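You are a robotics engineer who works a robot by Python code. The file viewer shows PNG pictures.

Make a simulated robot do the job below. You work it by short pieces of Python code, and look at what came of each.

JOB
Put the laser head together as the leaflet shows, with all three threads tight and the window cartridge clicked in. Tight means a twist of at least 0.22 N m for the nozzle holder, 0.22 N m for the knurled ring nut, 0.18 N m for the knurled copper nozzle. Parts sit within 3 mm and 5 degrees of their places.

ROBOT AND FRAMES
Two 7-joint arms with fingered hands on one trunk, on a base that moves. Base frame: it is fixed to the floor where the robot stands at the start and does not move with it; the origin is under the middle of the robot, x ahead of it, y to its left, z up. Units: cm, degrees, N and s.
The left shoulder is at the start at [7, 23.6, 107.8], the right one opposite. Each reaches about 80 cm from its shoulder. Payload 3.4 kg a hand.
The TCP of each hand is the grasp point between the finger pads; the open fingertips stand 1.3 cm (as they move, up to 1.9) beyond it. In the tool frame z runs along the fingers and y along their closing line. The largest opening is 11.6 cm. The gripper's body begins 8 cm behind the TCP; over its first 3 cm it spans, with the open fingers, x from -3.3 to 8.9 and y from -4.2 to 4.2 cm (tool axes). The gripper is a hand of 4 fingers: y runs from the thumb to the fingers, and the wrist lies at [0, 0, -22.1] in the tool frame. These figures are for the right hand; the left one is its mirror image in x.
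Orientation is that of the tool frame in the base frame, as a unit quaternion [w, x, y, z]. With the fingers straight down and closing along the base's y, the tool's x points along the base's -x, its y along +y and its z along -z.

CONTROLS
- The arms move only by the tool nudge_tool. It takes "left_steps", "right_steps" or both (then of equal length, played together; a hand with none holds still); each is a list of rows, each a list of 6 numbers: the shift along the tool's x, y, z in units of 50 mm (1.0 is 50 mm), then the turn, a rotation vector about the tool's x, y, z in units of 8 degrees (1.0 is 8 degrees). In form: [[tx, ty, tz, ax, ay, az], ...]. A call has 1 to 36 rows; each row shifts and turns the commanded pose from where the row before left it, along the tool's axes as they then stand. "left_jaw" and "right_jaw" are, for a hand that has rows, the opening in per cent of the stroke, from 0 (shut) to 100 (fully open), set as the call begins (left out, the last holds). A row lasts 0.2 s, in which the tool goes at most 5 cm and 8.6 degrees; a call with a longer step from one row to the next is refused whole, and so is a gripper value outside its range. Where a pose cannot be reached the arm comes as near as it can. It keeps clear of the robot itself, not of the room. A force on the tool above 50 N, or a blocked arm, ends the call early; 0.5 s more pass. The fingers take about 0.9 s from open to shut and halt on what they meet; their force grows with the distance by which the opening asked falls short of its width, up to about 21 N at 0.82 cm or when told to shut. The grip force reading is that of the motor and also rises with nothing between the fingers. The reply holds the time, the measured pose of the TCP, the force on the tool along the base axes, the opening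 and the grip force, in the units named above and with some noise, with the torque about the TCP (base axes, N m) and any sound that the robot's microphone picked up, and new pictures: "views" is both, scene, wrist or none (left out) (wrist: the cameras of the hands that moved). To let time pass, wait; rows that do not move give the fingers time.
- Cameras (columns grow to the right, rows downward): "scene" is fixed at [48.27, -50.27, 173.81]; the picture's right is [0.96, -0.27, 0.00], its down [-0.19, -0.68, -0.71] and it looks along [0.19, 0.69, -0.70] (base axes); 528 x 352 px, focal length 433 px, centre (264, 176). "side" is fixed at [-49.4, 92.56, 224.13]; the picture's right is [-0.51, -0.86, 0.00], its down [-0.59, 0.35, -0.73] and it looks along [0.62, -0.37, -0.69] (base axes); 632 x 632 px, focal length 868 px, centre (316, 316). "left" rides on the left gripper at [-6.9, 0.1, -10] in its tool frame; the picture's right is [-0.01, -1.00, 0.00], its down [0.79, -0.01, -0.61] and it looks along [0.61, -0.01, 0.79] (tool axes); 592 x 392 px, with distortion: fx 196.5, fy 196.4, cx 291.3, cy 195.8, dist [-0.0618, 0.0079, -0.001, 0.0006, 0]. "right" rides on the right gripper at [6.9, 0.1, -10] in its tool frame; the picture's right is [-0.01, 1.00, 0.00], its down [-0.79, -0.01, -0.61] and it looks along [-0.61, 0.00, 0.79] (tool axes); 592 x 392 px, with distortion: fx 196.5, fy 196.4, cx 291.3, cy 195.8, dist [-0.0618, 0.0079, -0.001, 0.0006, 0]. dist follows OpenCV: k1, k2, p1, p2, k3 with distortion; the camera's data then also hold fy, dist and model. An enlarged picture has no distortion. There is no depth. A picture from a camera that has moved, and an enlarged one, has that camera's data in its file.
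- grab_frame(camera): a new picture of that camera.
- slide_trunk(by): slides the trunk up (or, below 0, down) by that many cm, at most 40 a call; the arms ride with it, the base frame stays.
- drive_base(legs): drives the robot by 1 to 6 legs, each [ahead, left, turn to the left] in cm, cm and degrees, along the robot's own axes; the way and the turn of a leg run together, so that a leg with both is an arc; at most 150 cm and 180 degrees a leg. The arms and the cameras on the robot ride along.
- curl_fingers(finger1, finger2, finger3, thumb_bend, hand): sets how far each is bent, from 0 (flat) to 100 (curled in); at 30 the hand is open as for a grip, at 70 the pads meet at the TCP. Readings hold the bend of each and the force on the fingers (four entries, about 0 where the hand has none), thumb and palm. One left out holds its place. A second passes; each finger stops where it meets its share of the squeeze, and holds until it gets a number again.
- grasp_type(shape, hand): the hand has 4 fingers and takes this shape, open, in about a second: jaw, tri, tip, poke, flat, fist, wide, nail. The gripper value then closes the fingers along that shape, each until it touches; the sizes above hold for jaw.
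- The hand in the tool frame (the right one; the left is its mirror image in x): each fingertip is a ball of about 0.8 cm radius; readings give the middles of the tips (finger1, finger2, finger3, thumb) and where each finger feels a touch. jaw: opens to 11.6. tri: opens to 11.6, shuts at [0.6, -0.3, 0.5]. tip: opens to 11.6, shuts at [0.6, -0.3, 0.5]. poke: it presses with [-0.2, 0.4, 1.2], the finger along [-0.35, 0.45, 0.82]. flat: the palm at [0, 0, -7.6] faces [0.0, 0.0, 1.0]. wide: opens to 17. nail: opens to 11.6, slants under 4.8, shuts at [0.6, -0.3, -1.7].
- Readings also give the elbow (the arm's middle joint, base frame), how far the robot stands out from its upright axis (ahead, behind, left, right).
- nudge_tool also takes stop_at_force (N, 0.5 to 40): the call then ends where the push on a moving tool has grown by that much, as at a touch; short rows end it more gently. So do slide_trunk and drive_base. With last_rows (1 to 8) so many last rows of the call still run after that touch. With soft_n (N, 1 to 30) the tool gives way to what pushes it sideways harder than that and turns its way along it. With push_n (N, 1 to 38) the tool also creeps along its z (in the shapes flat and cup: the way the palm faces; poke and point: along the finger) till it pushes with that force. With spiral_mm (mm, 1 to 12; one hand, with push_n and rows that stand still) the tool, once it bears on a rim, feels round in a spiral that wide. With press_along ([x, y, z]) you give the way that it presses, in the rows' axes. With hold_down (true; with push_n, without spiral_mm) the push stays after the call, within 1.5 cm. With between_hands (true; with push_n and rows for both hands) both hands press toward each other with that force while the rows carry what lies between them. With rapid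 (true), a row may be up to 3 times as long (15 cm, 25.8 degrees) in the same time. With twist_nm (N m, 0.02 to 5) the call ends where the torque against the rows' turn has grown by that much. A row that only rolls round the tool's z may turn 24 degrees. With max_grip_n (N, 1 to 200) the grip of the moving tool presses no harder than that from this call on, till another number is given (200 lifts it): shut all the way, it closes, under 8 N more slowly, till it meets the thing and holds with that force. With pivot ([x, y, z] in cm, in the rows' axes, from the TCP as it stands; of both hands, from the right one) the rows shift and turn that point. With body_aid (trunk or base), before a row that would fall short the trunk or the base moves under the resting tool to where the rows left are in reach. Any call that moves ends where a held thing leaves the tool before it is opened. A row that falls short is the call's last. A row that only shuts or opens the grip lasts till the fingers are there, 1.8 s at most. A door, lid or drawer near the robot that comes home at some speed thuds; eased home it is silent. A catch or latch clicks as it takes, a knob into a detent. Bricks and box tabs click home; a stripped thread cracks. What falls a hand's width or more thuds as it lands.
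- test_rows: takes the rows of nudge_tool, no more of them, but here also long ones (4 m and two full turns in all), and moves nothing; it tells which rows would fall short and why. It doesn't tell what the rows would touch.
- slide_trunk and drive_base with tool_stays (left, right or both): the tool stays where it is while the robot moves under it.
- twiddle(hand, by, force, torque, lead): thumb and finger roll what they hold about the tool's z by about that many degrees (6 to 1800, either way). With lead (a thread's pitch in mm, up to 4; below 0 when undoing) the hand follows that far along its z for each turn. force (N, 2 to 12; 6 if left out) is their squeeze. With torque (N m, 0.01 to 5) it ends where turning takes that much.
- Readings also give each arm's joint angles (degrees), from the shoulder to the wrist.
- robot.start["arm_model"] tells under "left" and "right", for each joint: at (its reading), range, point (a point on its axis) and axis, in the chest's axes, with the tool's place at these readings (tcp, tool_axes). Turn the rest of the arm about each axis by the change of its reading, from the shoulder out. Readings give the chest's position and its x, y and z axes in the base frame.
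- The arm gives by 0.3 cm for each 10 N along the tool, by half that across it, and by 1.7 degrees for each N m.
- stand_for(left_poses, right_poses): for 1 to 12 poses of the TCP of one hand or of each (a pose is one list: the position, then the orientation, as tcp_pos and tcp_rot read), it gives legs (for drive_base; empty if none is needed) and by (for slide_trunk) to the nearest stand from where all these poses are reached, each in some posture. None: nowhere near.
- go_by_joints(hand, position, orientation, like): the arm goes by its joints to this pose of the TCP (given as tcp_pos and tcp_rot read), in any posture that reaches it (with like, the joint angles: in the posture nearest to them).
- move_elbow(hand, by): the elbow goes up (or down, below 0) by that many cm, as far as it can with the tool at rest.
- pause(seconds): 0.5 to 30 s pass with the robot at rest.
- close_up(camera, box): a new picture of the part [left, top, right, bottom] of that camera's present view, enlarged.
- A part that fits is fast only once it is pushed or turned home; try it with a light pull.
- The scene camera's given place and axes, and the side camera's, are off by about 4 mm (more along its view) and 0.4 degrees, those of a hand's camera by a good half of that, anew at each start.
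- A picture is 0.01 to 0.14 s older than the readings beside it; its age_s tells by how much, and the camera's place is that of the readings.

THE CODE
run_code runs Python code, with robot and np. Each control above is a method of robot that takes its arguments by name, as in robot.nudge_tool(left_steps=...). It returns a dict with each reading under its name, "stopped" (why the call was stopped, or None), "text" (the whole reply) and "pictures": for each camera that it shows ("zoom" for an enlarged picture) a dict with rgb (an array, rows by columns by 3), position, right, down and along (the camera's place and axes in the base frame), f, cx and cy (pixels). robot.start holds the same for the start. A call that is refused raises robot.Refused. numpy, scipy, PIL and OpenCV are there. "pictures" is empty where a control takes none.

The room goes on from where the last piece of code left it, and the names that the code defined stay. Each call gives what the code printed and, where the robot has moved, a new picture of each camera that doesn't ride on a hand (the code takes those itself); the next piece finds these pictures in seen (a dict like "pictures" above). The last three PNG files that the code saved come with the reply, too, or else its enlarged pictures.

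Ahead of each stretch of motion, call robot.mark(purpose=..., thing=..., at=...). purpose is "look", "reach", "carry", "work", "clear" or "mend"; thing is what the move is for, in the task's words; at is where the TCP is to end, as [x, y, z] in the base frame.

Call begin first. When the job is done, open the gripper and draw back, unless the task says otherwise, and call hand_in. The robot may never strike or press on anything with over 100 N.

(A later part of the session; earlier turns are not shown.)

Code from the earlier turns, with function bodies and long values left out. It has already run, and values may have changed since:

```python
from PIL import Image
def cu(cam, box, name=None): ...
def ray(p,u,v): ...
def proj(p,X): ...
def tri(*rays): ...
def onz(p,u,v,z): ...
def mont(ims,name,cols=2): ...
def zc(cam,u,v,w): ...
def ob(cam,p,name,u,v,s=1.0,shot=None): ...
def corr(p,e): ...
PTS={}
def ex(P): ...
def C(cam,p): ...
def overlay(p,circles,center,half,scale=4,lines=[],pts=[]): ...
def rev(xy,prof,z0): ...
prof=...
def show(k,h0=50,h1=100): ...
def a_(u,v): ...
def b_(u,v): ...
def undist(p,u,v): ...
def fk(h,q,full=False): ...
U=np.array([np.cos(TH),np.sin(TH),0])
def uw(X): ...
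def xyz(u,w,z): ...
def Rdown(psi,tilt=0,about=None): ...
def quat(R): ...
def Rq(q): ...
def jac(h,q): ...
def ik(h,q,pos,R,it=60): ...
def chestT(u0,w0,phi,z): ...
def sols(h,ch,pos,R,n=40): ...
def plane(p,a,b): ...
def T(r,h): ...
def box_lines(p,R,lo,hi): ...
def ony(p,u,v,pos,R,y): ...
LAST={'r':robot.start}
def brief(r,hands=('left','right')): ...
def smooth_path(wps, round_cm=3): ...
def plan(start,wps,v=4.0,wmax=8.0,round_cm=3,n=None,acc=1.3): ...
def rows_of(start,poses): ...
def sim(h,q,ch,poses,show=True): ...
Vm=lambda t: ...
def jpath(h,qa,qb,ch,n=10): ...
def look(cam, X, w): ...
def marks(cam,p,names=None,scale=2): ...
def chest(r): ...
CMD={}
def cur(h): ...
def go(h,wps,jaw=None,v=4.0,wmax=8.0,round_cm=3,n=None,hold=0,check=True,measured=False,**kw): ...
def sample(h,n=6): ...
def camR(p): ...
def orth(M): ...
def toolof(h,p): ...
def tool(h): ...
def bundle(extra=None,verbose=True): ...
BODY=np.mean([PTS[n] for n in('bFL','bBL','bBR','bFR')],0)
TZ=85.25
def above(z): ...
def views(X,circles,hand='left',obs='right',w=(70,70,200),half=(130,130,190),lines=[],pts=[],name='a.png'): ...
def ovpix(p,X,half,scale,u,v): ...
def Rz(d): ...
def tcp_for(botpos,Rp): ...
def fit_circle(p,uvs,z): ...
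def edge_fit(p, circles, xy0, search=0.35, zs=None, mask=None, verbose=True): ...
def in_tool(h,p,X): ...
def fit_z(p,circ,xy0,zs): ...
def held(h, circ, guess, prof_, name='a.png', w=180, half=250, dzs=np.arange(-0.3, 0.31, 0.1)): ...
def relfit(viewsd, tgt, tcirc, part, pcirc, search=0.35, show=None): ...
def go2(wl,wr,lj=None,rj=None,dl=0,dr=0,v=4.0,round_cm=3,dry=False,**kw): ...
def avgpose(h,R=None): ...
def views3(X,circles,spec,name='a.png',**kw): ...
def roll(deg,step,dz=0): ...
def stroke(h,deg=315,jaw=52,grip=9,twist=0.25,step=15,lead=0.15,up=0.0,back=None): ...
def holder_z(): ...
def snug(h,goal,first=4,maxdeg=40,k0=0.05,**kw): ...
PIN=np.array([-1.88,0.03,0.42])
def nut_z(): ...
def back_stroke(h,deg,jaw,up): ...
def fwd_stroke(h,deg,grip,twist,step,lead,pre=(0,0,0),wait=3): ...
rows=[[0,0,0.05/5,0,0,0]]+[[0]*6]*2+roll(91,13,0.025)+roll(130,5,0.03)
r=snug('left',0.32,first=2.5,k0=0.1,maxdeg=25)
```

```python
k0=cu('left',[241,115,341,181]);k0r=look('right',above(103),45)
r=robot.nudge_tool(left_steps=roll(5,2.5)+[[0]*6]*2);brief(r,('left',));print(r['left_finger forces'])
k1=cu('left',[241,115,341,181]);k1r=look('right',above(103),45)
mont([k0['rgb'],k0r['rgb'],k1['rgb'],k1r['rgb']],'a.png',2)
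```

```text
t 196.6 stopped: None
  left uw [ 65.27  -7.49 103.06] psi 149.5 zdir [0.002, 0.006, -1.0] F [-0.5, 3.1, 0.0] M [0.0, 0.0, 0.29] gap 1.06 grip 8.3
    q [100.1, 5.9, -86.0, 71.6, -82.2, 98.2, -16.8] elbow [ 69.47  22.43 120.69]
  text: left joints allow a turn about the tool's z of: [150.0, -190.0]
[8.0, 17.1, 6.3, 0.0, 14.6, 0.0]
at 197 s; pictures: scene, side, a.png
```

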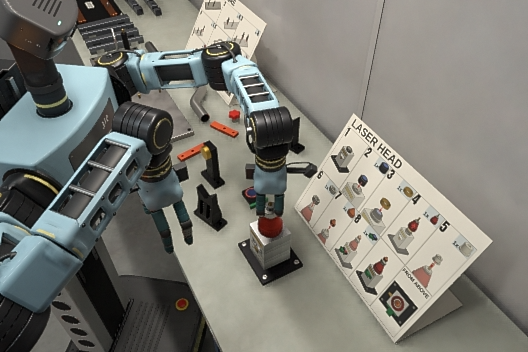

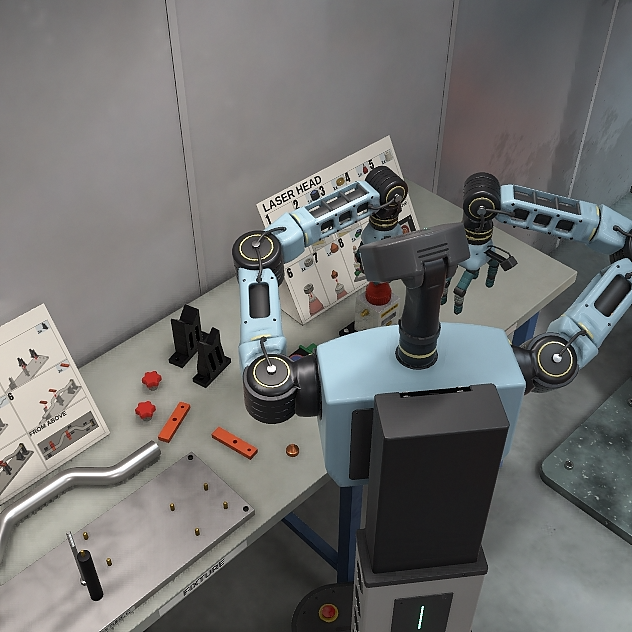

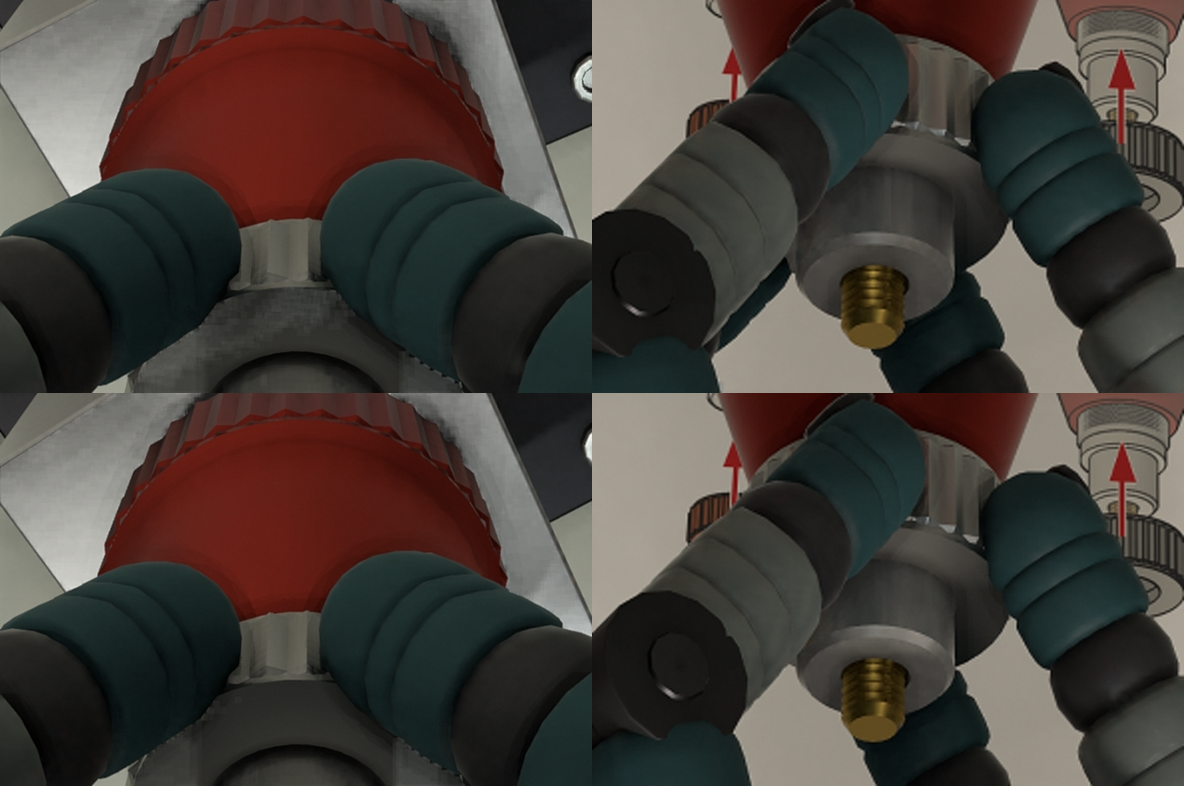

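```python
r=robot.nudge_tool(left_steps=roll(14,3.5)+[[0]*6]*3);brief(r,('left',));print(r['left_finger forces'])
k2=cu('left',[241,115,341,181]);mont([k1['rgb'],k2['rgb']],'a.png',1)
```

```text
t 198.1 stopped: None
  left uw [ 65.37  -7.44 103.17] psi 135.4 zdir [0.0, 0.0, -1.0] F [1.9, 2.6, 0.2] M [0.04, 0.01, 0.27] gap 1.02 grip 8.5
    q [99.8, 6.2, -85.4, 72.1, -82.7, 98.2, -30.6] elbow [ 69.68  22.78 120.52]
  text: left joints allow a turn about the tool's z of: [140.0, -230.0]
[6.9, 15.8, 7.2, 0.0, 17.1, 0.1]
at 198 s; pictures: scene, side, a.png
```

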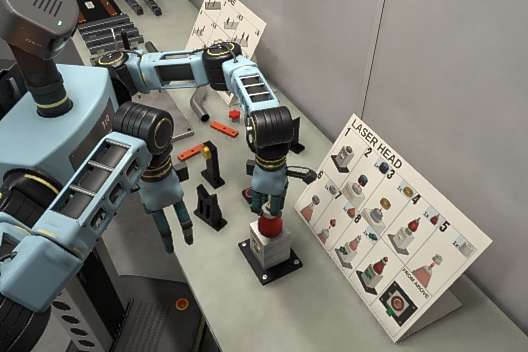

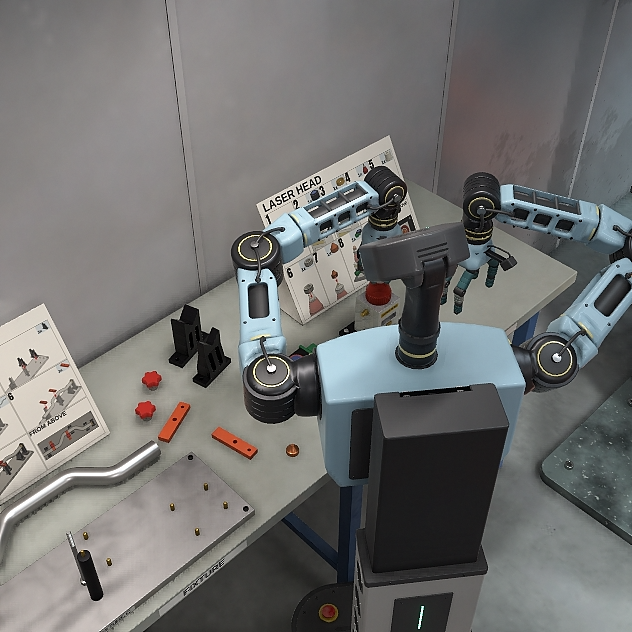

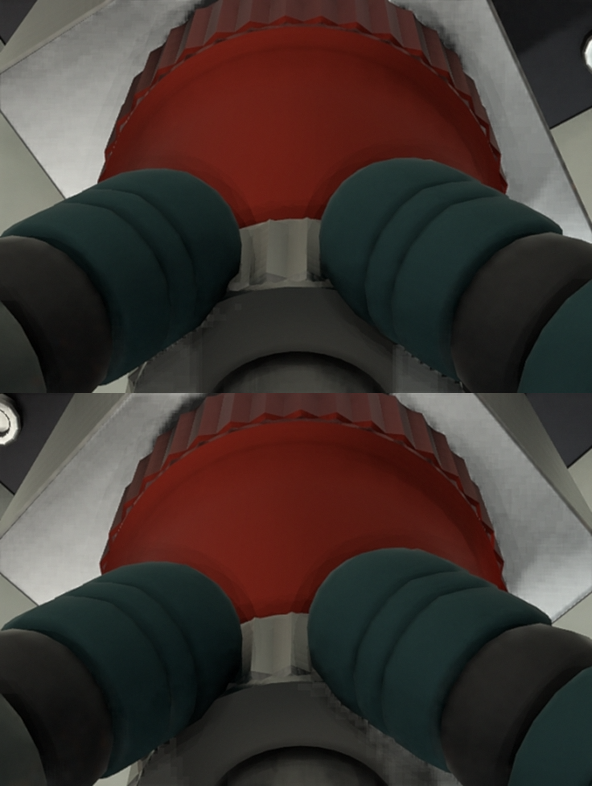

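```python
r=robot.nudge_tool(left_steps=roll(22,4.5)+[[0]*6]*2);brief(r,('left',));print(r['left_finger forces'])
k3=cu('left',[241,115,341,181]);mont([k1['rgb'],k2['rgb'],k3['rgb']],'a.png',1)
```

```text
t 199.6 stopped: None
  left uw [ 65.36  -7.46 103.02] psi 113.8 zdir [0.004, 0.005, -1.0] F [3.5, -0.5, 0.0] M [0.09, 0.03, 0.4] gap 0.93 grip 8.0
    q [99.4, 5.8, -84.8, 71.5, -83.3, 99.0, -52.5] elbow [ 69.58  22.68 120.52]
  text: left joints allow a turn about the tool's z of: [110.0, -230.0]
[7.1, 18.6, 8.4, 0.0, 19.2, 0.0]
at 200 s; pictures: scene, side, a.png
```

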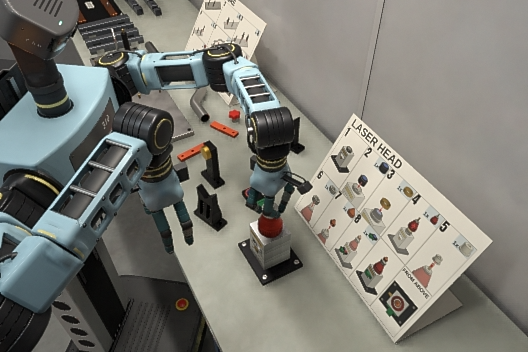

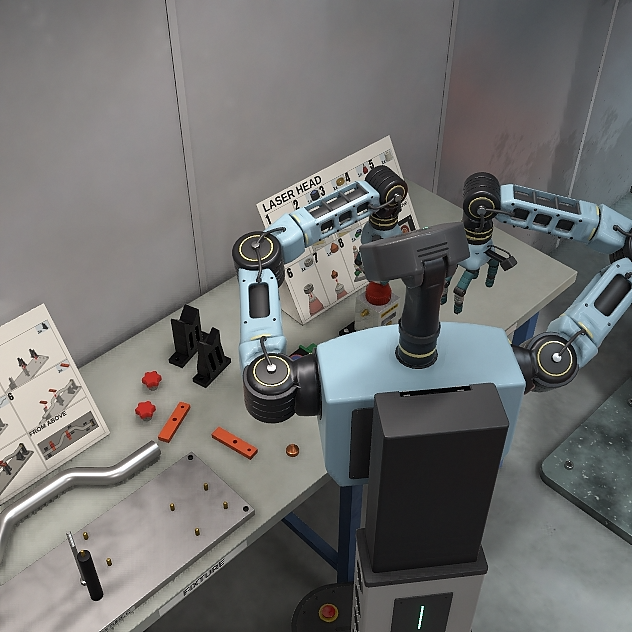

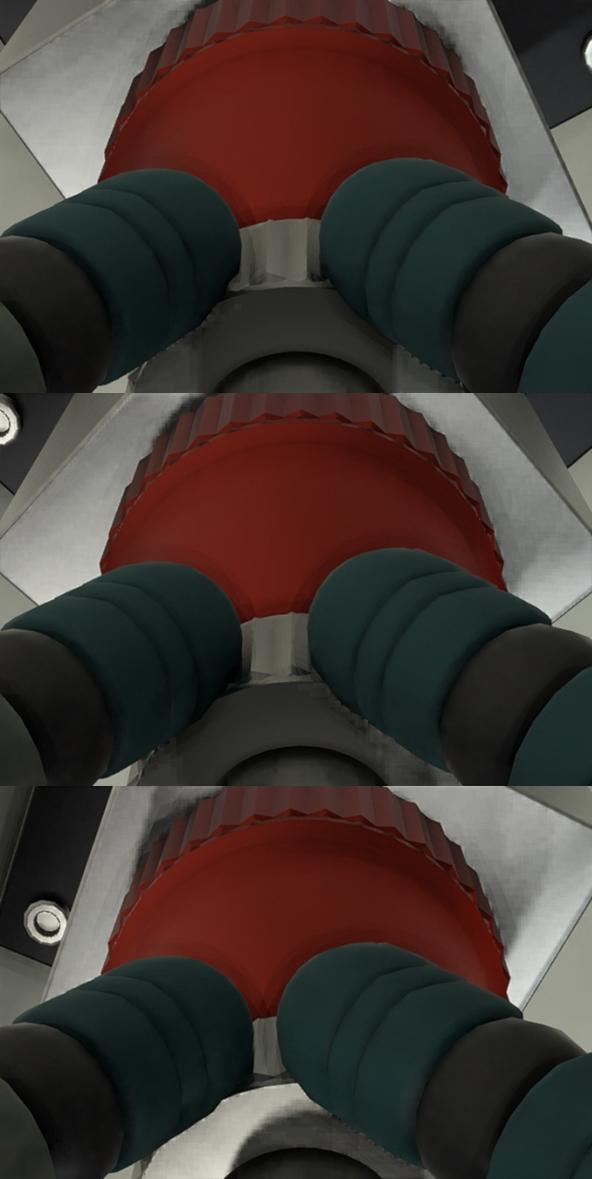

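```python
robot.mark(purpose='clear',thing='knurled ring nut',at=above(123).tolist())
r=robot.nudge_tool(left_steps=[[0]*6],left_jaw=36);brief(r,('left',))
NZ=PTS['noz'];print(uw(NZ))
c0=chest(r);q_=np.array(r['left_joint angles']);P,R=T(r,'left')
for up in (16,20,24):
    ch=(c0[0]+[0,0,up],c0[1]);print('up',up)
    for psi in (-90,-45):
        Rq_=Rdown(psi);g_=np.r_[NZ[:2],86]-Rq_@PIN
        ps=plan((P+[0,0,up],R),[(xyz(60,15,112),Rdown(-160)),(g_+[0,0,15],Rq_),(g_,Rq_)]);print(' nozzle',psi,len(ps),end='');q1=sim('left',q_,ch,ps)
    Rb_=Rdown(-40);ps=plan(ps[-1],[(g_+[0,0,20],Rq_),(above(109)-Rb_@PIN,Rb_),(above(105.3)-Rb_@PIN,Rb_)]);print(' body',end='');q2=sim('left',q1,ch,ps)
    for psi in (-130,-220,-310):
        Rb_=Rdown(psi);ps=plan(ps[-1],[(above(105.3)-Rb_@PIN,Rb_)]);print('  turn',psi,end='');q2=sim('left',q2,ch,ps)
    Rk=Rdown(92,22);g_=xyz(70.9,7,86)-Rk@PIN
    ps=plan(ps[-1],[(ps[-1][0]+[0,0,4],ps[-1][1]),(g_+[0,0,22],Rk),(g_,Rk)]);print(' cart',end='');q3=sim('left',q2,ch,ps)
    Ri=Rdown(0,22);g2=xyz(53,-7.6,92.5)-Ri@PIN
    ps=plan(ps[-1],[(g_+[0,0,15],Rk),(g2+xyz(0,6,8),Ri),(g2,Ri),(g2+7*U,Ri)]);print(' insert',end='');q4=sim('left',q3,ch,ps)
```

```text
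t 201.2 stopped: None
  left uw [ 65.29  -7.45 103.21] psi 113.0 zdir [0.004, 0.005, -1.0] F [0.2, -0.3, 0.0] M [0.02, 0.01, 0.02] gap 4.19 grip 0.0
    q [99.3, 5.8, -84.8, 71.7, -83.3, 98.9, -53.1] elbow [ 69.58  22.68 120.52]
  text: left joints allow a turn about the tool's z of: [110.0, -230.0]
[53.59 29.3  87.51]
up 16
 nozzle -90 26  end q [ -12.   56.  -52.  138. -160.   84.  103.] maxerr 5.66 elbow [ 59.  57. 115.] min elbow z 112
 nozzle -45 31  end q [ -15.   57.  -46.  137. -158.   83.  145.] maxerr 5.65 elbow [ 59.  57. 115.] min elbow z 113
 body  end q [  69.    1.  -65.   68. -120.  102.  146.] maxerr 6.53 elbow [ 67.  21. 123.] min elbow z 112
  turn -130  end q [  73.    1.  -74.   70. -111.   98.   62.] maxerr 0.01 elbow [ 68.  21. 125.] min elbow z 123
  turn -220  end q [  77.    8.  -80.   80. -104.   95.  -23.] maxerr 0.01 elbow [ 70.  23. 126.] min elbow z 125
  turn -310  end q [  81.   11.  -84.   78. -100.   92. -116.] maxerr 0.01 elbow [ 71.  24. 127.] min elbow z 126
 cart  end q [  65.   17.  -97.   69. -106.   90.  -84.] maxerr 0.00 elbow [ 70.  28. 120.] min elbow z 120
 insert  end q [  76.   -6. -108.   74. -118.   83. -145.] maxerr 0.00 elbow [ 65.  18. 125.] min elbow z 120
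up 20
 nozzle -90 26  end q [ -14.   52.  -51.  129. -163.   79.  100.] maxerr 4.19 elbow [ 58.  56. 117.] min elbow z 116
 nozzle -45 31  end q [ -18.   51.  -45.  129. -162.   78.  141.] maxerr 4.20 elbow [ 57.  57. 117.] min elbow z 116
 body  end q [  62.   -1.  -62.   66. -128.  101.  143.] maxerr 5.55 elbow [ 66.  21. 124.] min elbow z 116
  turn -130  end q [  67.    1.  -73.   69. -117.   96.   60.] maxerr 0.01 elbow [ 67.  21. 126.] min elbow z 124
  turn -220  end q [  72.    8.  -81.   78. -109.   92.  -24.] maxerr 0.01 elbow [ 69.  24. 128.] min elbow z 126
  turn -310  end q [  77.   10.  -86.   76. -103.   88. -117.] maxerr 0.01 elbow [ 70.  24. 130.] min elbow z 128
 cart  end q [  60.   13.  -98.   60. -109.   86.  -88.] maxerr 0.00 elbow [ 69.  27. 122.] min elbow z 122
 insert  end q [  72.   -8. -110.   67. -121.   79. -146.] maxerr 0.00 elbow [ 64.  18. 126.] min elbow z 122
up 24
 nozzle -90 26  end q [  -1.   53.  -67.  121. -162.   71.  107.] maxerr 2.17 elbow [ 61.  54. 121.] min elbow z 121
 nozzle -45 31  end q [ -13.   50.  -52.  121. -163.   72.  142.] maxerr 2.19 elbow [ 58.  56. 121.] min elbow z 121
 body  end q [  55.   -4.  -56.   62. -138.   99.  138.] maxerr 4.04 elbow [ 64.  21. 125.] min elbow z 118
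  turn -130  end q [  61.   -1.  -70.   65. -125.   95.   57.] maxerr 0.01 elbow [ 65.  21. 127.] min elbow z 125
  turn -220  end q [  66.    7.  -79.   75. -115.   91.  -27.] maxerr 0.01 elbow [ 68.  24. 129.] min elbow z 127
  turn -310  end q [  72.    9.  -87.   73. -107.   85. -119.] maxerr 0.01 elbow [ 70.  24. 131.] min elbow z 129
 cart  end q [  55.    7.  -96.   48. -112.   82.  -93.] maxerr 0.01 elbow [ 66.  26. 124.] min elbow z 124
 insert  end q [  66.  -11. -112.   59. -124.   75. -148.] maxerr 0.01 elbow [ 62.  18. 128.] min elbow z 124
at 201 s; pictures: scene, side
```

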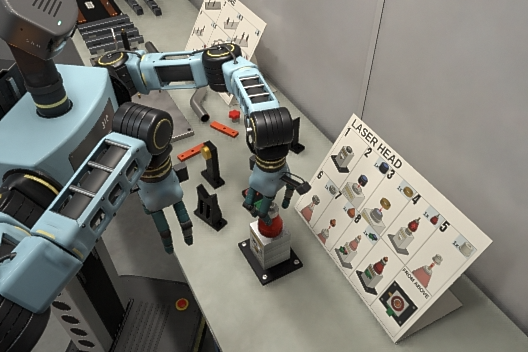

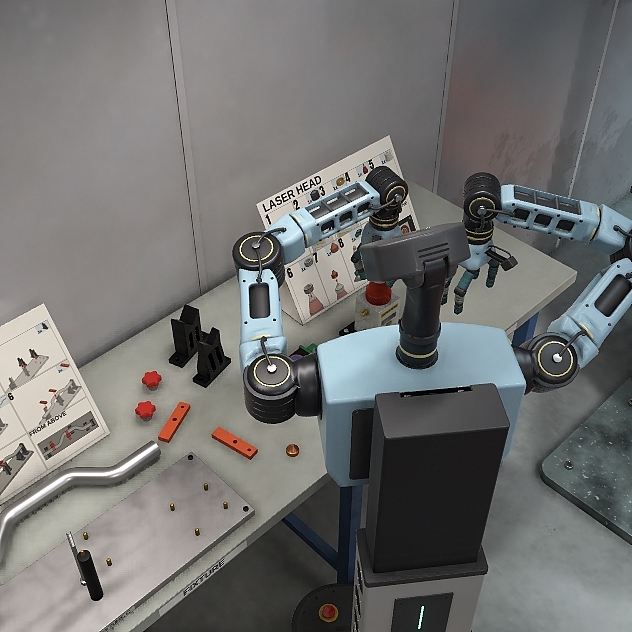

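```python
CMD['left']=avgpose('left');P,R=CMD['left']
robot.mark(purpose='clear',thing='knurled ring nut',at=(P+[0,0,5]).tolist())
r=go('left',[(P+[0,0,5],R)],v=3)
V=views3(above(103),rev(BODY,prof['nut'],101.92),[('scene',60,170),('right',60,190)],'c.png')
hd=np.radians(r['robot x, y, heading'][2]);bk=-17*np.array([np.cos(hd),np.sin(hd),0])
c0=chest(r);ch=(c0[0]+bk,c0[1]);P,R=CMD['left']
for psi in (-110,-80,-50):
    Rq_=Rdown(psi);g_=np.r_[NZ[:2],86]-Rq_@PIN
    ps=plan((P+bk,R),[(g_+xyz(0,-6,19),Rz(-60)@Rq_),(g_+[0,0,12],Rz(-15)@Rq_),(g_,Rq_)]);print(' nozzle',psi,len(ps),end='');q1=sim('left',np.array(r['left_joint angles']),ch,ps)
robot.mark(purpose='reach',thing='knurled copper nozzle',at=[NZ[0],NZ[1],86.4])
r=robot.drive_base(legs=[[-17,0,0]]);brief(r);CMD.clear();print(r['robot x, y, heading'])
```

```text
t 202.5 stopped: None
  left uw [ 65.28  -7.44 107.98] psi 113.0 zdir [0.003, 0.003, -1.0] F [-0.3, 0.4, -0.5] M [0.02, 0.0, -0.01] gap 4.19 grip 0.0
    q [103.9, 3.9, -82.0, 66.8, -80.7, 103.7, -54.9] elbow [ 68.42  22.28 122.58]
  text: left joints allow a turn about the tool's z of: [110.0, -230.0]
  rows 4 err [ 0.02  0.03 -0.17] [-0.07  0.08 -0.06]
 nozzle -110 21  end q [  87.   59. -102.  131. -101.   80.   90.] maxerr 0.01 elbow [ 61.  56. 114.] min elbow z 114
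 nozzle -80 24  end q [  90.   59. -104.  130. -100.   79.  119.] maxerr 0.01 elbow [ 61.  56. 115.] min elbow z 115
 nozzle -50 28  end q [  92.   60. -107.  129.  -99.   78.  147.] maxerr 0.01 elbow [ 61.  57. 116.] min elbow z 116
t 204.4 stopped: None
  left uw [ 51.39   2.98 108.16] psi 113.0 zdir [0.005, 0.006, -1.0] F [-0.5, -0.4, 0.1] M [-0.02, 0.03, 0.0] gap 4.19 grip 0.1
    q [103.9, 3.9, -82.0, 67.0, -80.7, 103.7, -54.8] elbow [ 54.75  32.17 122.99]
  right uw [ 29.44   2.32 111.88] psi -178.1 zdir [0.002, -0.002, -1.0] F [0.0, -0.3, 0.9] M [0.0, -0.01, -0.03] gap 8.56 grip 0.1
    q [126.0, 54.9, -89.0, 126.5, -55.0, 101.4, 126.0] elbow [  4.98 -13.8  126.4 ]
[6.22, 36.83, -23.8]
at 204 s; pictures: scene, side, c.png
```

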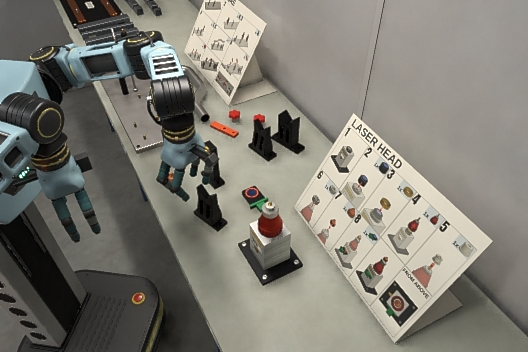

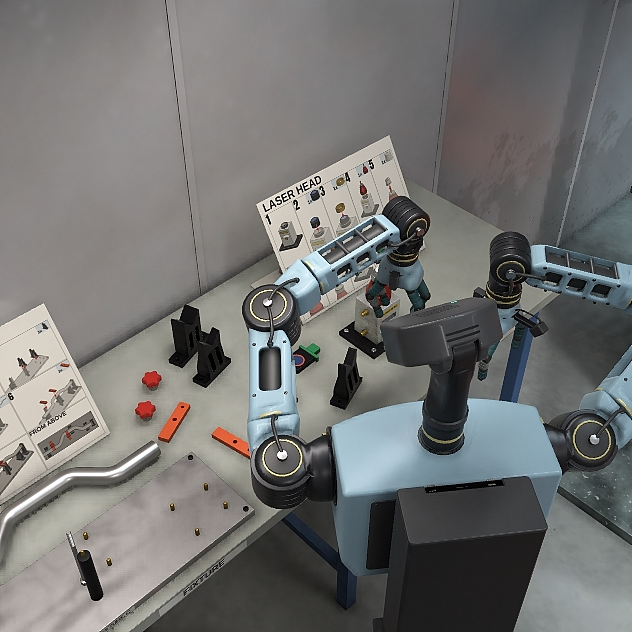

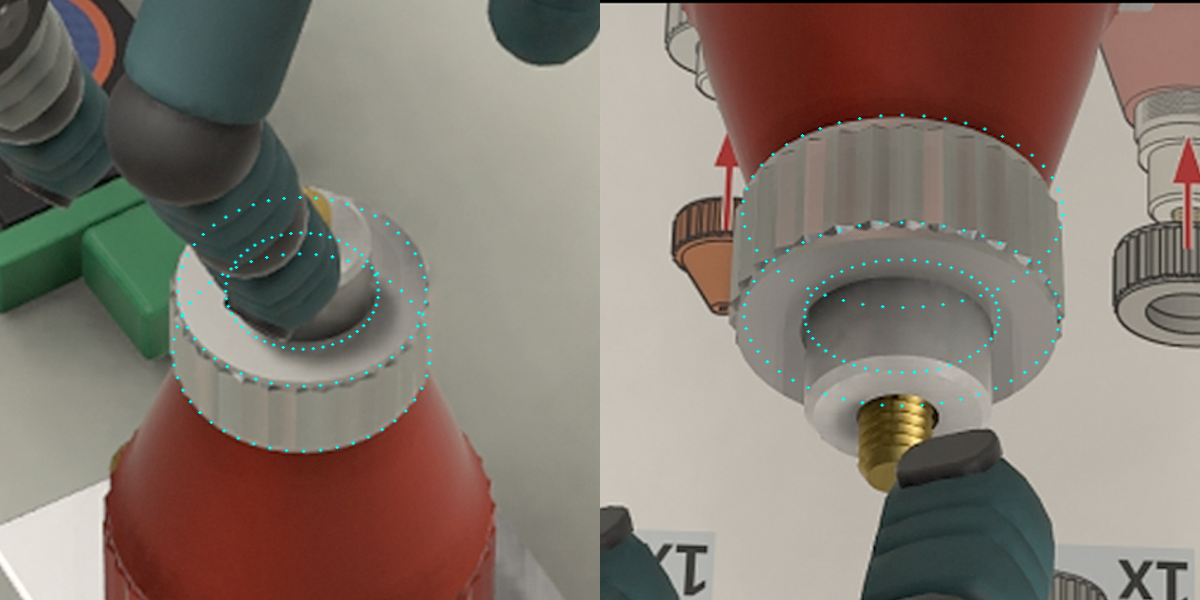

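```python
CMD['left']=avgpose('left')
Rq_=Rdown(-110);gz=np.r_[NZ[:2],TZ+0.7]-Rq_@PIN
wl=[(gz+xyz(-1,-6,18),Rz(-45)@Rq_),(gz+[0,0,11],Rz(-8)@Rq_),(gz+[0,0,3.2],Rq_)]
r=go('left',wl,jaw=31,round_cm=2.5)
prof['nozzle']=[(0,1.3),(0.9,1.3),(2.22,0.28)]
ZC=[(0,1.3,-60,60),(0.9,1.3,-110,110),(2.22,0.28,0,360),(2.22,0.09,0,360)]
Lx=look('left',[*NZ[:2],TZ+1],120);q=C('left',Lx)
s,dz,zxy=fit_z(q,[(TZ+z,r_,a,b_) for z,r_,a,b_ in ZC],NZ,np.arange(-.4,.41,.1))
Image.fromarray(overlay(q,rev(zxy,prof['nozzle'],TZ+dz),[*zxy,TZ+1],190,2)).save('b.png')
zT=in_tool('left',Lx,[*zxy,TZ+dz]);Pc,Rc_=CMD['left'];zW=Pc+Rc_@zT;print(s,dz,zT,uw(zW))
```

```text
t 209.7 stopped: None
  left uw [53.13 27.47 89.37] psi -110.2 zdir [0.001, 0.003, -1.0] F [-0.7, 0.3, -0.4] M [-0.04, 0.03, 0.02] gap 3.58 grip 0.0
    q [90.9, 58.9, -99.7, 131.7, -95.7, 83.0, 90.1] elbow [ 60.63  56.72 115.45]
  text: left joints allow a turn about the tool's z of: [260.0, -80.0]
  rows 21 err [ 0.16 -0.05 -0.2 ] [ 0.16 -0.01 -0.16]
8.2 0.2999999999999998 [-2.27  0.24  3.99] [53.53 29.74 85.58]
at 210 s; pictures: scene, side, b.png
```

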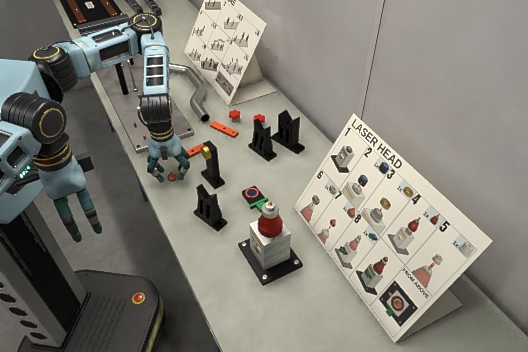

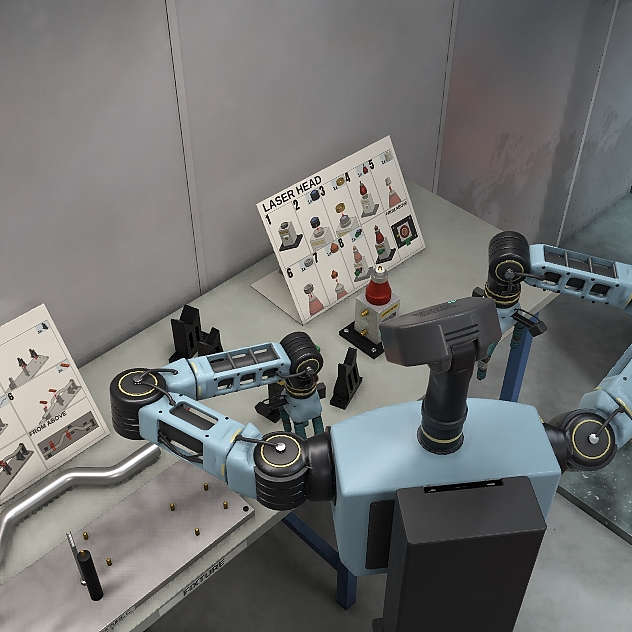

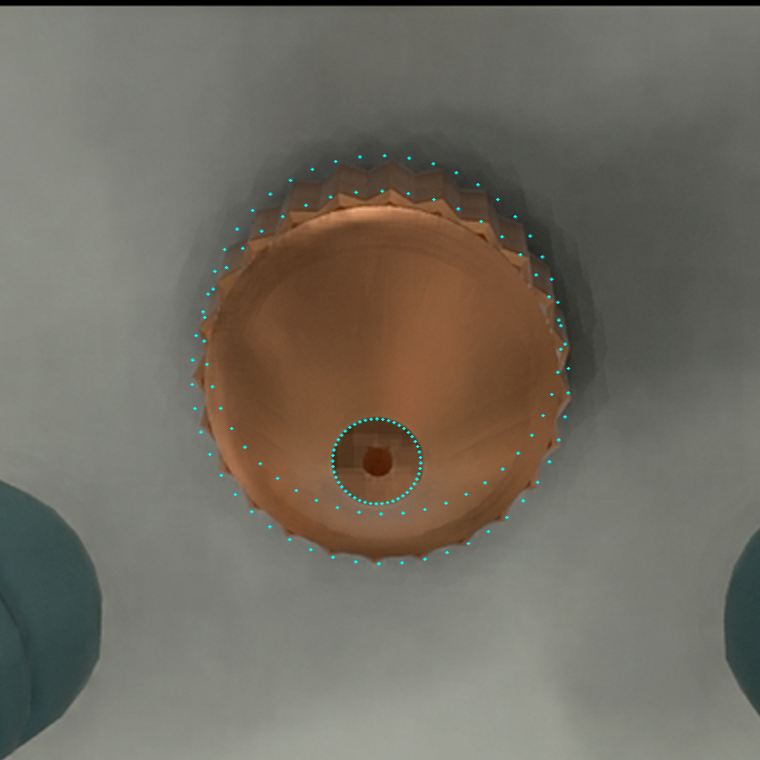

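```python
zxy=edge_fit(q,[(TZ+0.05+z,r_,a,b_) for z,r_,a,b_ in ZC],zxy,.3);zT=in_tool('left',Lx,[*zxy,TZ+0.05]);print(zT)
Pc,Rc_=CMD['left'];sh=np.array([zT[0]+1.87,zT[1]-0.02,0])
r=go('left',[(Pc+Rc_@(sh+[0,0,1.2]),Rc_),(Pc+Rc_@(sh+[0,0,3.6]),Rc_)],v=0.55,round_cm=0.4,stop_at_force=3)
Lx=look('left',[*NZ[:2],TZ+1],150);q=C('left',Lx);P,R=toolof('left',Lx)
zb=P[2]-1.15
zxy=edge_fit(q,[(zb+z,r_,a,b_) for z,r_,a,b_ in ZC],zxy,.4);zT=in_tool('left',Lx,[*zxy,zb]);print('bottom in tool',zT,zb,r['left_fingertips'],r['left_finger forces'])
Image.fromarray(overlay(q,rev(zxy,prof['nozzle'],zb),[*zxy,TZ+1],250,2,pts=[P+R@np.array(t) for t in r['left_fingertips']])).save('b.png')
```

```text
edge fit [53.74 29.49] score 8.0
[-2.17  0.24  4.24]
t 212.1 stopped: stopped in row 9 (left hand): the force on the tool changed by as much as was asked; the commanded pose now lies on the row's line, as far along as the tool got
  left uw [53.05 27.69 86.38] psi -110.2 zdir [0.001, 0.003, -1.0] F [0.6, -0.4, 0.2] M [0.0, 0.01, 0.0] gap 3.59 grip 0.1
    q [87.1, 58.8, -102.1, 131.1, -101.0, 80.1, 90.4] elbow [ 60.69  56.62 114.34]
  text: left joints allow a turn about the tool's z of: [260.0, -80.0] | stopped in row 9 (left hand): the force on the tool changed by as much as was asked; the commanded pose now lies on the row's line, as far along as the tool got
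edge fit [53.78 29.58] score 7.8
bottom in tool [-1.94  0.02  1.16] 85.26007258136087 [[-2.0, 2.6, 0.42], [1.89, 2.61, 0.51], [1.86, -2.6, 0.43], [-1.87, -2.56, 0.43]] [0.1, 0.0, 0.0, 0.1, 0.0, 0.1]
at 212 s; pictures: scene, side, b.png
```

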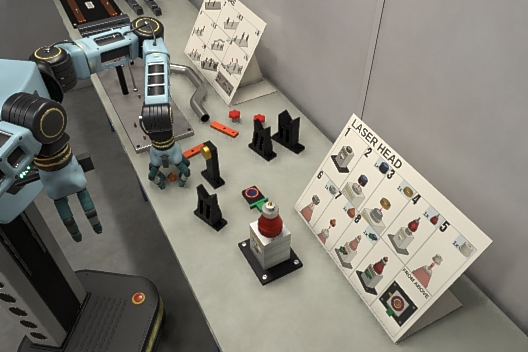

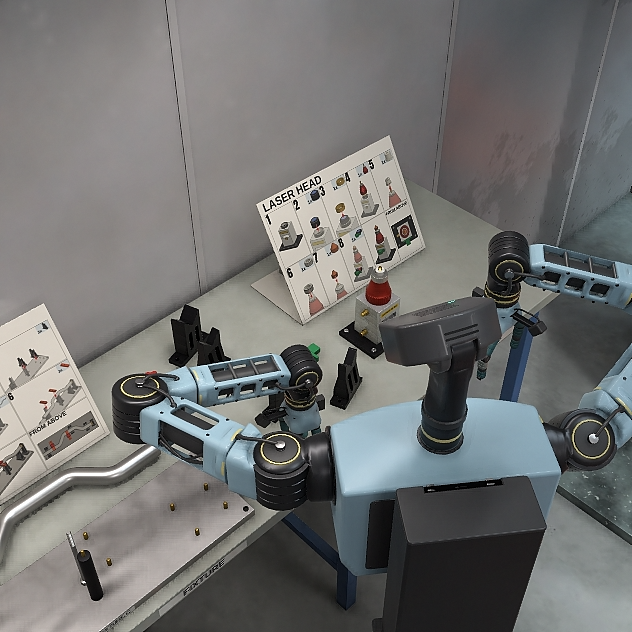

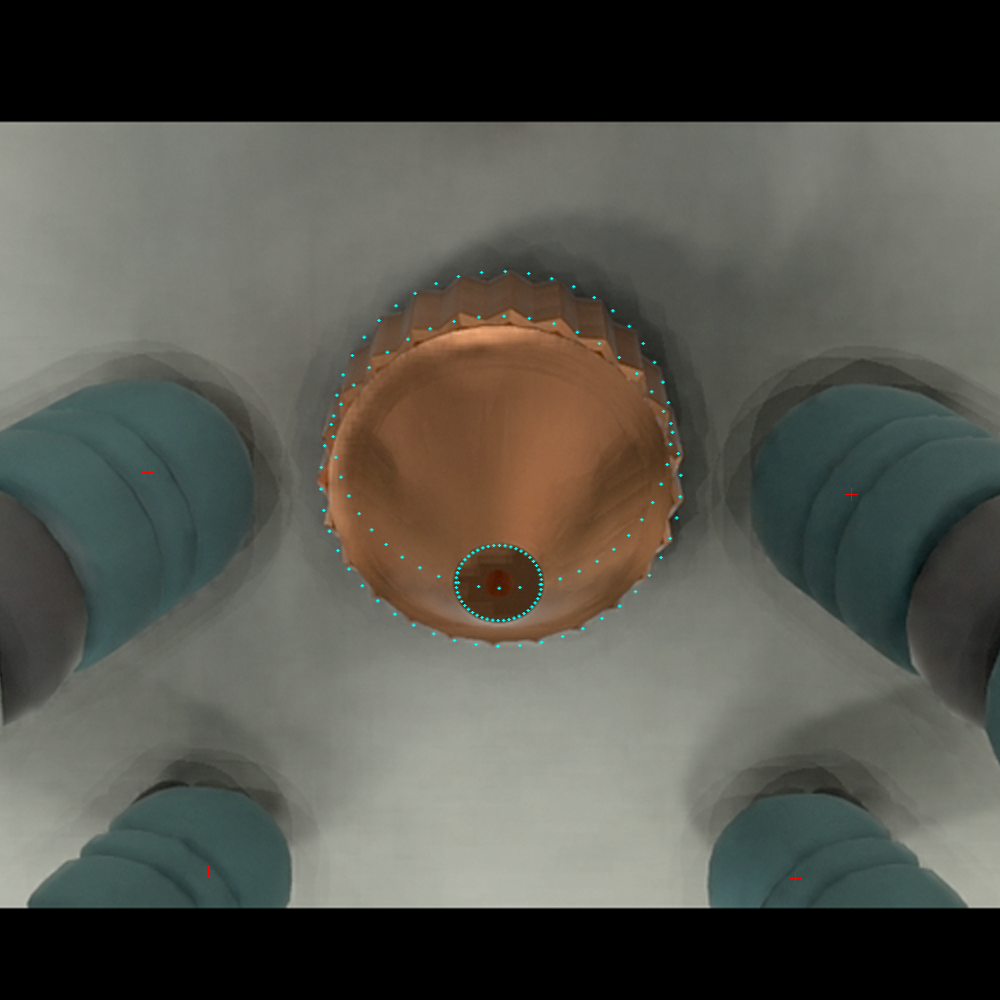

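```python
robot.mark(purpose='reach',thing='knurled copper nozzle',at=[45.2,39.2,86.4])
r=robot.nudge_tool(left_steps=[[0.]*6]*8,left_jaw=0,max_grip_n=6);brief(r,('left',))
```

```text
t 214.2 stopped: None
  left uw [52.99 27.75 86.46] psi -110.2 zdir [-0.001, 0.002, -1.0] F [-0.3, -0.1, 0.2] M [0.03, 0.03, 0.02] gap 1.43 grip 5.9
    q [87.0, 59.0, -102.2, 131.1, -101.0, 80.0, 90.3] elbow [ 60.69  56.62 114.34]
  text: left joints allow a turn about the tool's z of: [260.0, -80.0]
at 214 s; pictures: scene, side
```

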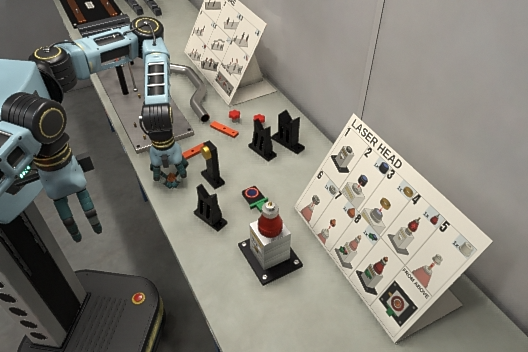

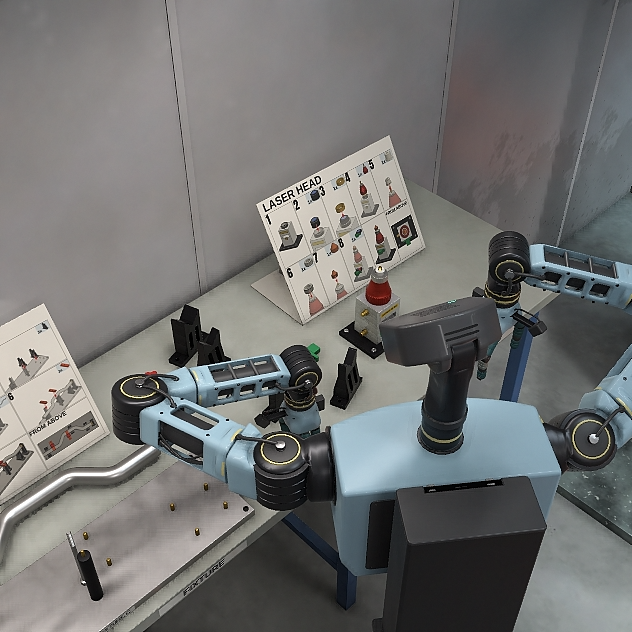

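```python
r=LAST['r'];print(r['left_fingertips'],r['left_finger forces'],r['left_bend'])
print([l for l in r['text'].split('\n') if 'touch' in l])
OFF=held('left',ZC,[-1.9,0.02,1.16],prof['nozzle'],w=150)
```

```text
[[-1.91, 2.0, 0.38], [1.89, 0.55, 0.31], [1.89, -0.64, 0.38], [-1.74, -1.75, 0.39]] [5.3, 0.1, 0.1, 0.0, 5.1, 0.0] [62.0, 72.0, 71.0, 63.0]
['left_touch: [[-1.8, 1.44, 0.49], -, -, [-1.89, -1.11, 0.36]]']
score 7.5 bottom in tool [-1.89  0.19  1.06] world [53.53 29.69 85.38]
at 214 s; pictures: a.png
```

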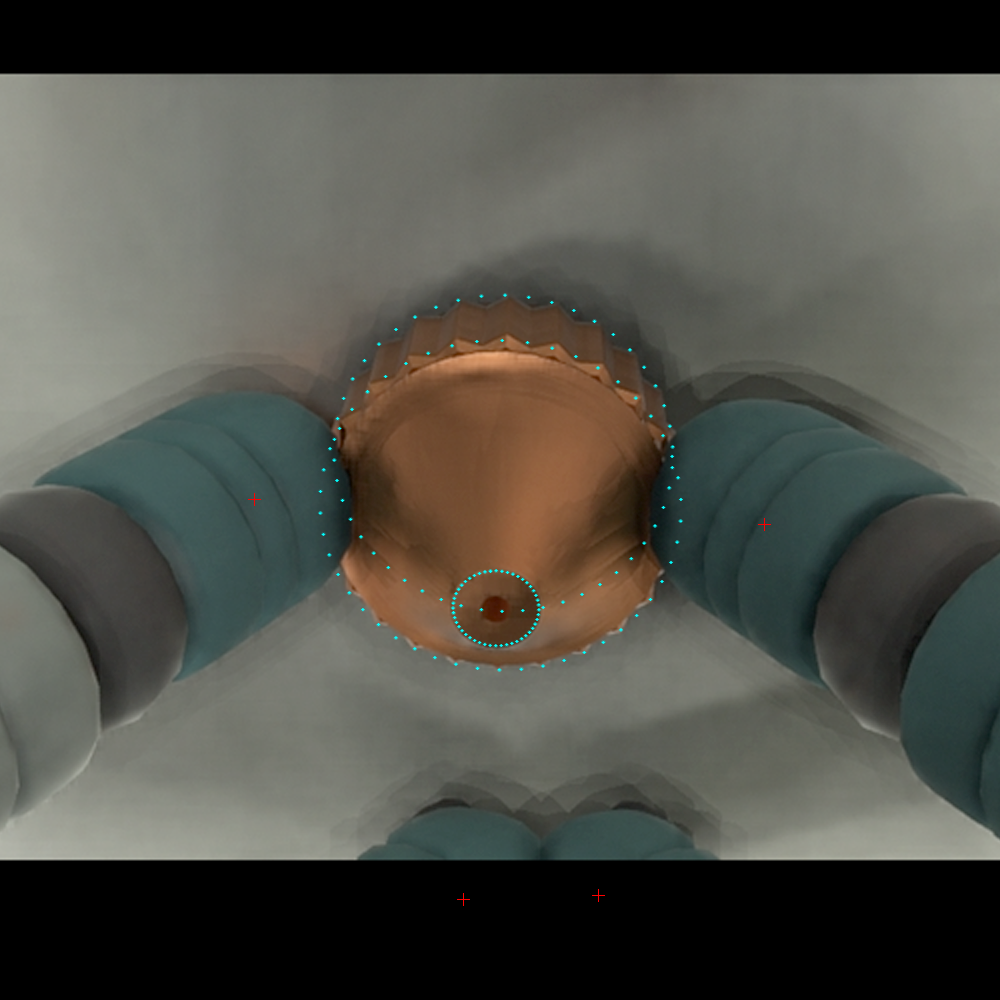

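```python
robot.mark(purpose='carry',thing='knurled copper nozzle',at=[float(x) for x in xyz(66.87,-8.47,106.4)])
r=robot.nudge_tool(left_steps=[[0,0,-.06,0,0,0],[0,0,-.1,0,0,0],[0,0,-.12,0,0,0]]);brief(r,('left',));CMD.clear()
print(r['left_fingertips'],r['left_finger forces'])
OFF=held('left',ZC,[-1.9,0.15,1.1],prof['nozzle'],w=150)
```

```text
t 215.4 stopped: None
  left uw [53.04 27.73 87.76] psi -110.2 zdir [-0.001, 0.002, -1.0] F [-0.1, -1.0, -1.5] M [0.01, 0.01, -0.05] gap 1.42 grip 6.1
    q [88.3, 59.4, -100.7, 131.8, -98.9, 81.6, 90.2] elbow [ 60.79  56.94 114.95]
  text: left joints allow a turn about the tool's z of: [260.0, -80.0]
[[-1.91, 2.0, 0.38], [1.89, 0.55, 0.31], [1.89, -0.64, 0.38], [-1.74, -1.75, 0.39]] [5.1, 0.1, 0.0, 0.0, 5.1, 0.0]
score 7.1 bottom in tool [-1.87  0.2   1.1 ] world [53.53 29.55 86.61]
at 215 s; pictures: scene, side, a.png
```

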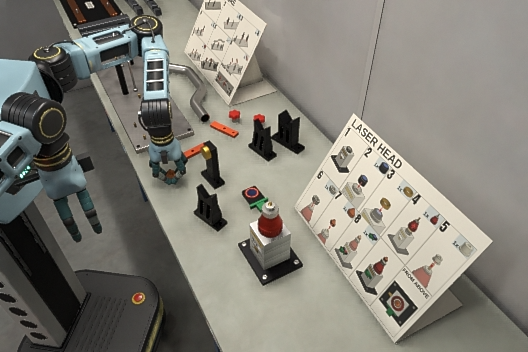

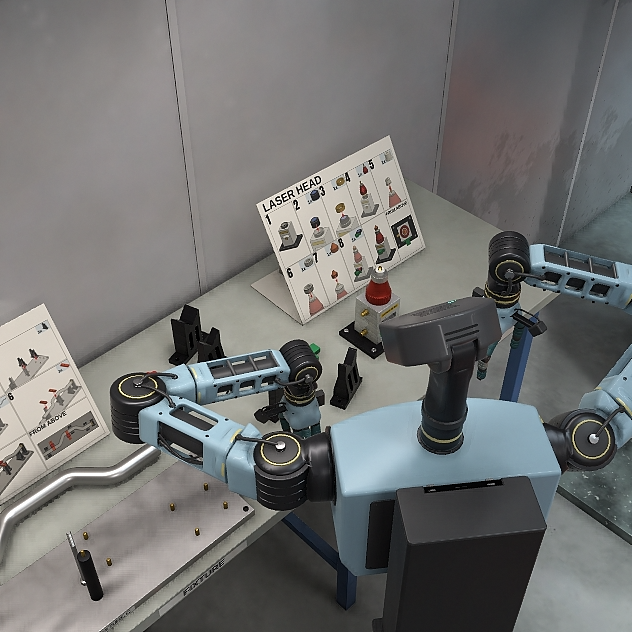

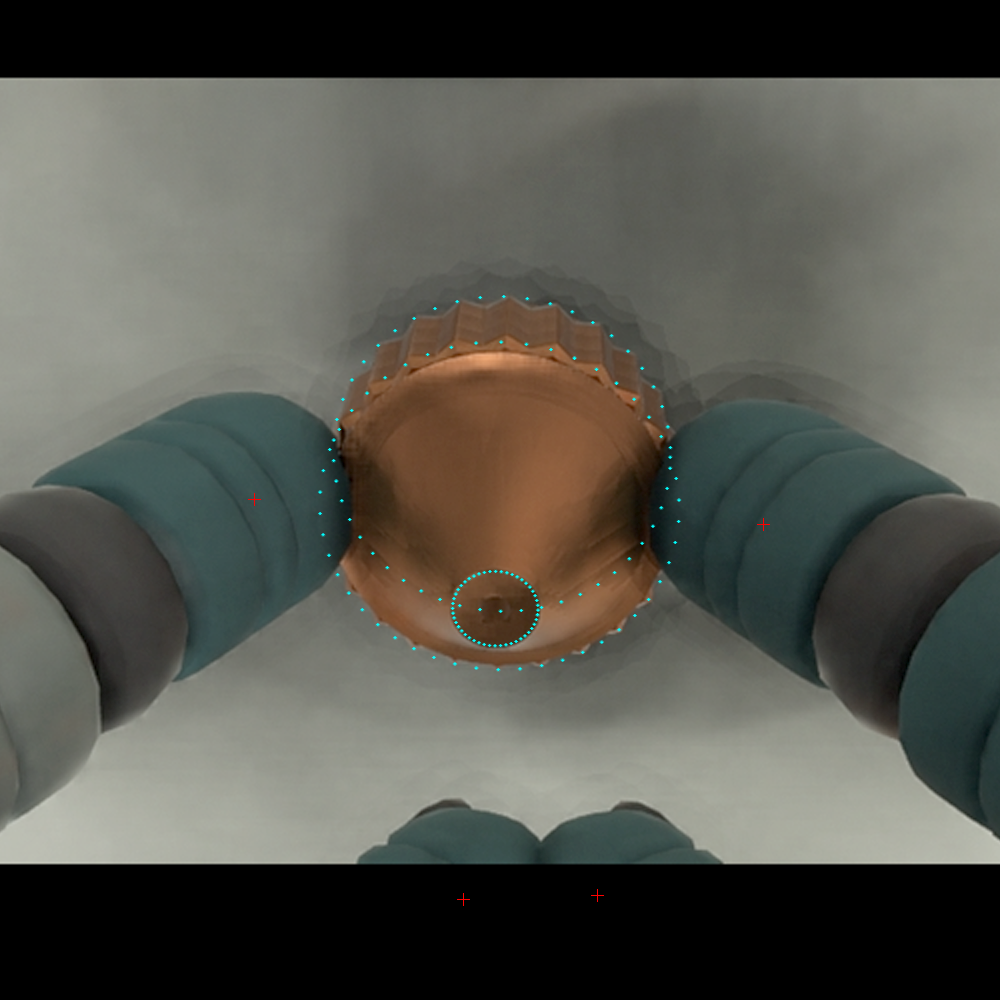

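```python
OFF=np.array([-1.88,0.19,1.1])
r=go('left',[(xyz(53.0,27.7,101),Rdown(-85)),(xyz(53.0,4.0,109.5),Rdown(-27))],v=3.5,round_cm=5)
print(r['left_fingertips'],r['left_finger forces'])
r=robot.drive_base(legs=[[16.8,0,0]]);brief(r);CMD.clear()
print([l for l in r['text'].split('\n') if l.startswith('robot x') or l.startswith('chest')])
print(r['left_fingertips'],r['left_finger forces'])
OFF2=held('left',ZC,OFF,prof['nozzle'],w=260)
```

```text
t 219.0 stopped: None
  left uw [ 53.08   4.   109.58] psi -26.9 zdir [-0.003, -0.001, -1.0] F [-0.5, 0.2, -0.9] M [-0.03, 0.0, 0.01] gap 1.39 grip 6.4
    q [111.0, 6.9, -89.7, 67.2, -71.7, 100.2, 162.1] elbow [ 54.85  34.2  125.3 ]
  text: left joints allow a turn about the tool's z of: [330.0, -10.0]
  rows 13 err [0.08 0.   0.08] [-0.1   0.13  0.1 ]
[[-1.91, 2.0, 0.38], [1.89, 0.55, 0.31], [1.89, -0.64, 0.38], [-1.74, -1.75, 0.39]] [4.9, 0.1, 0.0, 0.0, 5.0, 0.1]
t 221.1 stopped: None
  left uw [ 66.56  -6.11 109.43] psi -27.1 zdir [-0.004, -0.0, -1.0] F [0.5, 0.6, -1.4] M [-0.01, -0.01, 0.03] gap 1.39 grip 5.6
    q [110.9, 7.1, -89.8, 67.4, -71.7, 100.2, 162.0] elbow [ 68.54  23.98 125.39]
  right uw [ 43.26  -8.05 111.64] psi -178.1 zdir [-0.002, 0.0, -1.0] F [0.4, 0.1, 0.1] M [-0.01, -0.04, 0.01] gap 8.56 grip 0.0
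    q [126.1, 54.7, -89.0, 126.1, -54.8, 101.6, 125.9] elbow [ 18.16 -23.82 126.36]
['robot x, y, heading: [21.47, 30.42, -23.9]', 'chest position: [21.71, 29.9, 115.51]', 'chest axes: [[0.9147, -0.404, -0.004], [0.404, 0.9148, 0.0009], [0.0033, -0.0025, 1.0]]']
[[-1.91, 2.0, 0.38], [1.89, 0.55, 0.31], [1.89, -0.64, 0.38], [-1.74, -1.75, 0.39]] [5.0, 0.0, 0.1, 0.0, 5.0, 0.0]
score 9.2 bottom in tool [-1.68  0.21  1.4 ] world [ 64.91  -5.57 107.98]
at 221 s; pictures: scene, side, a.png
```

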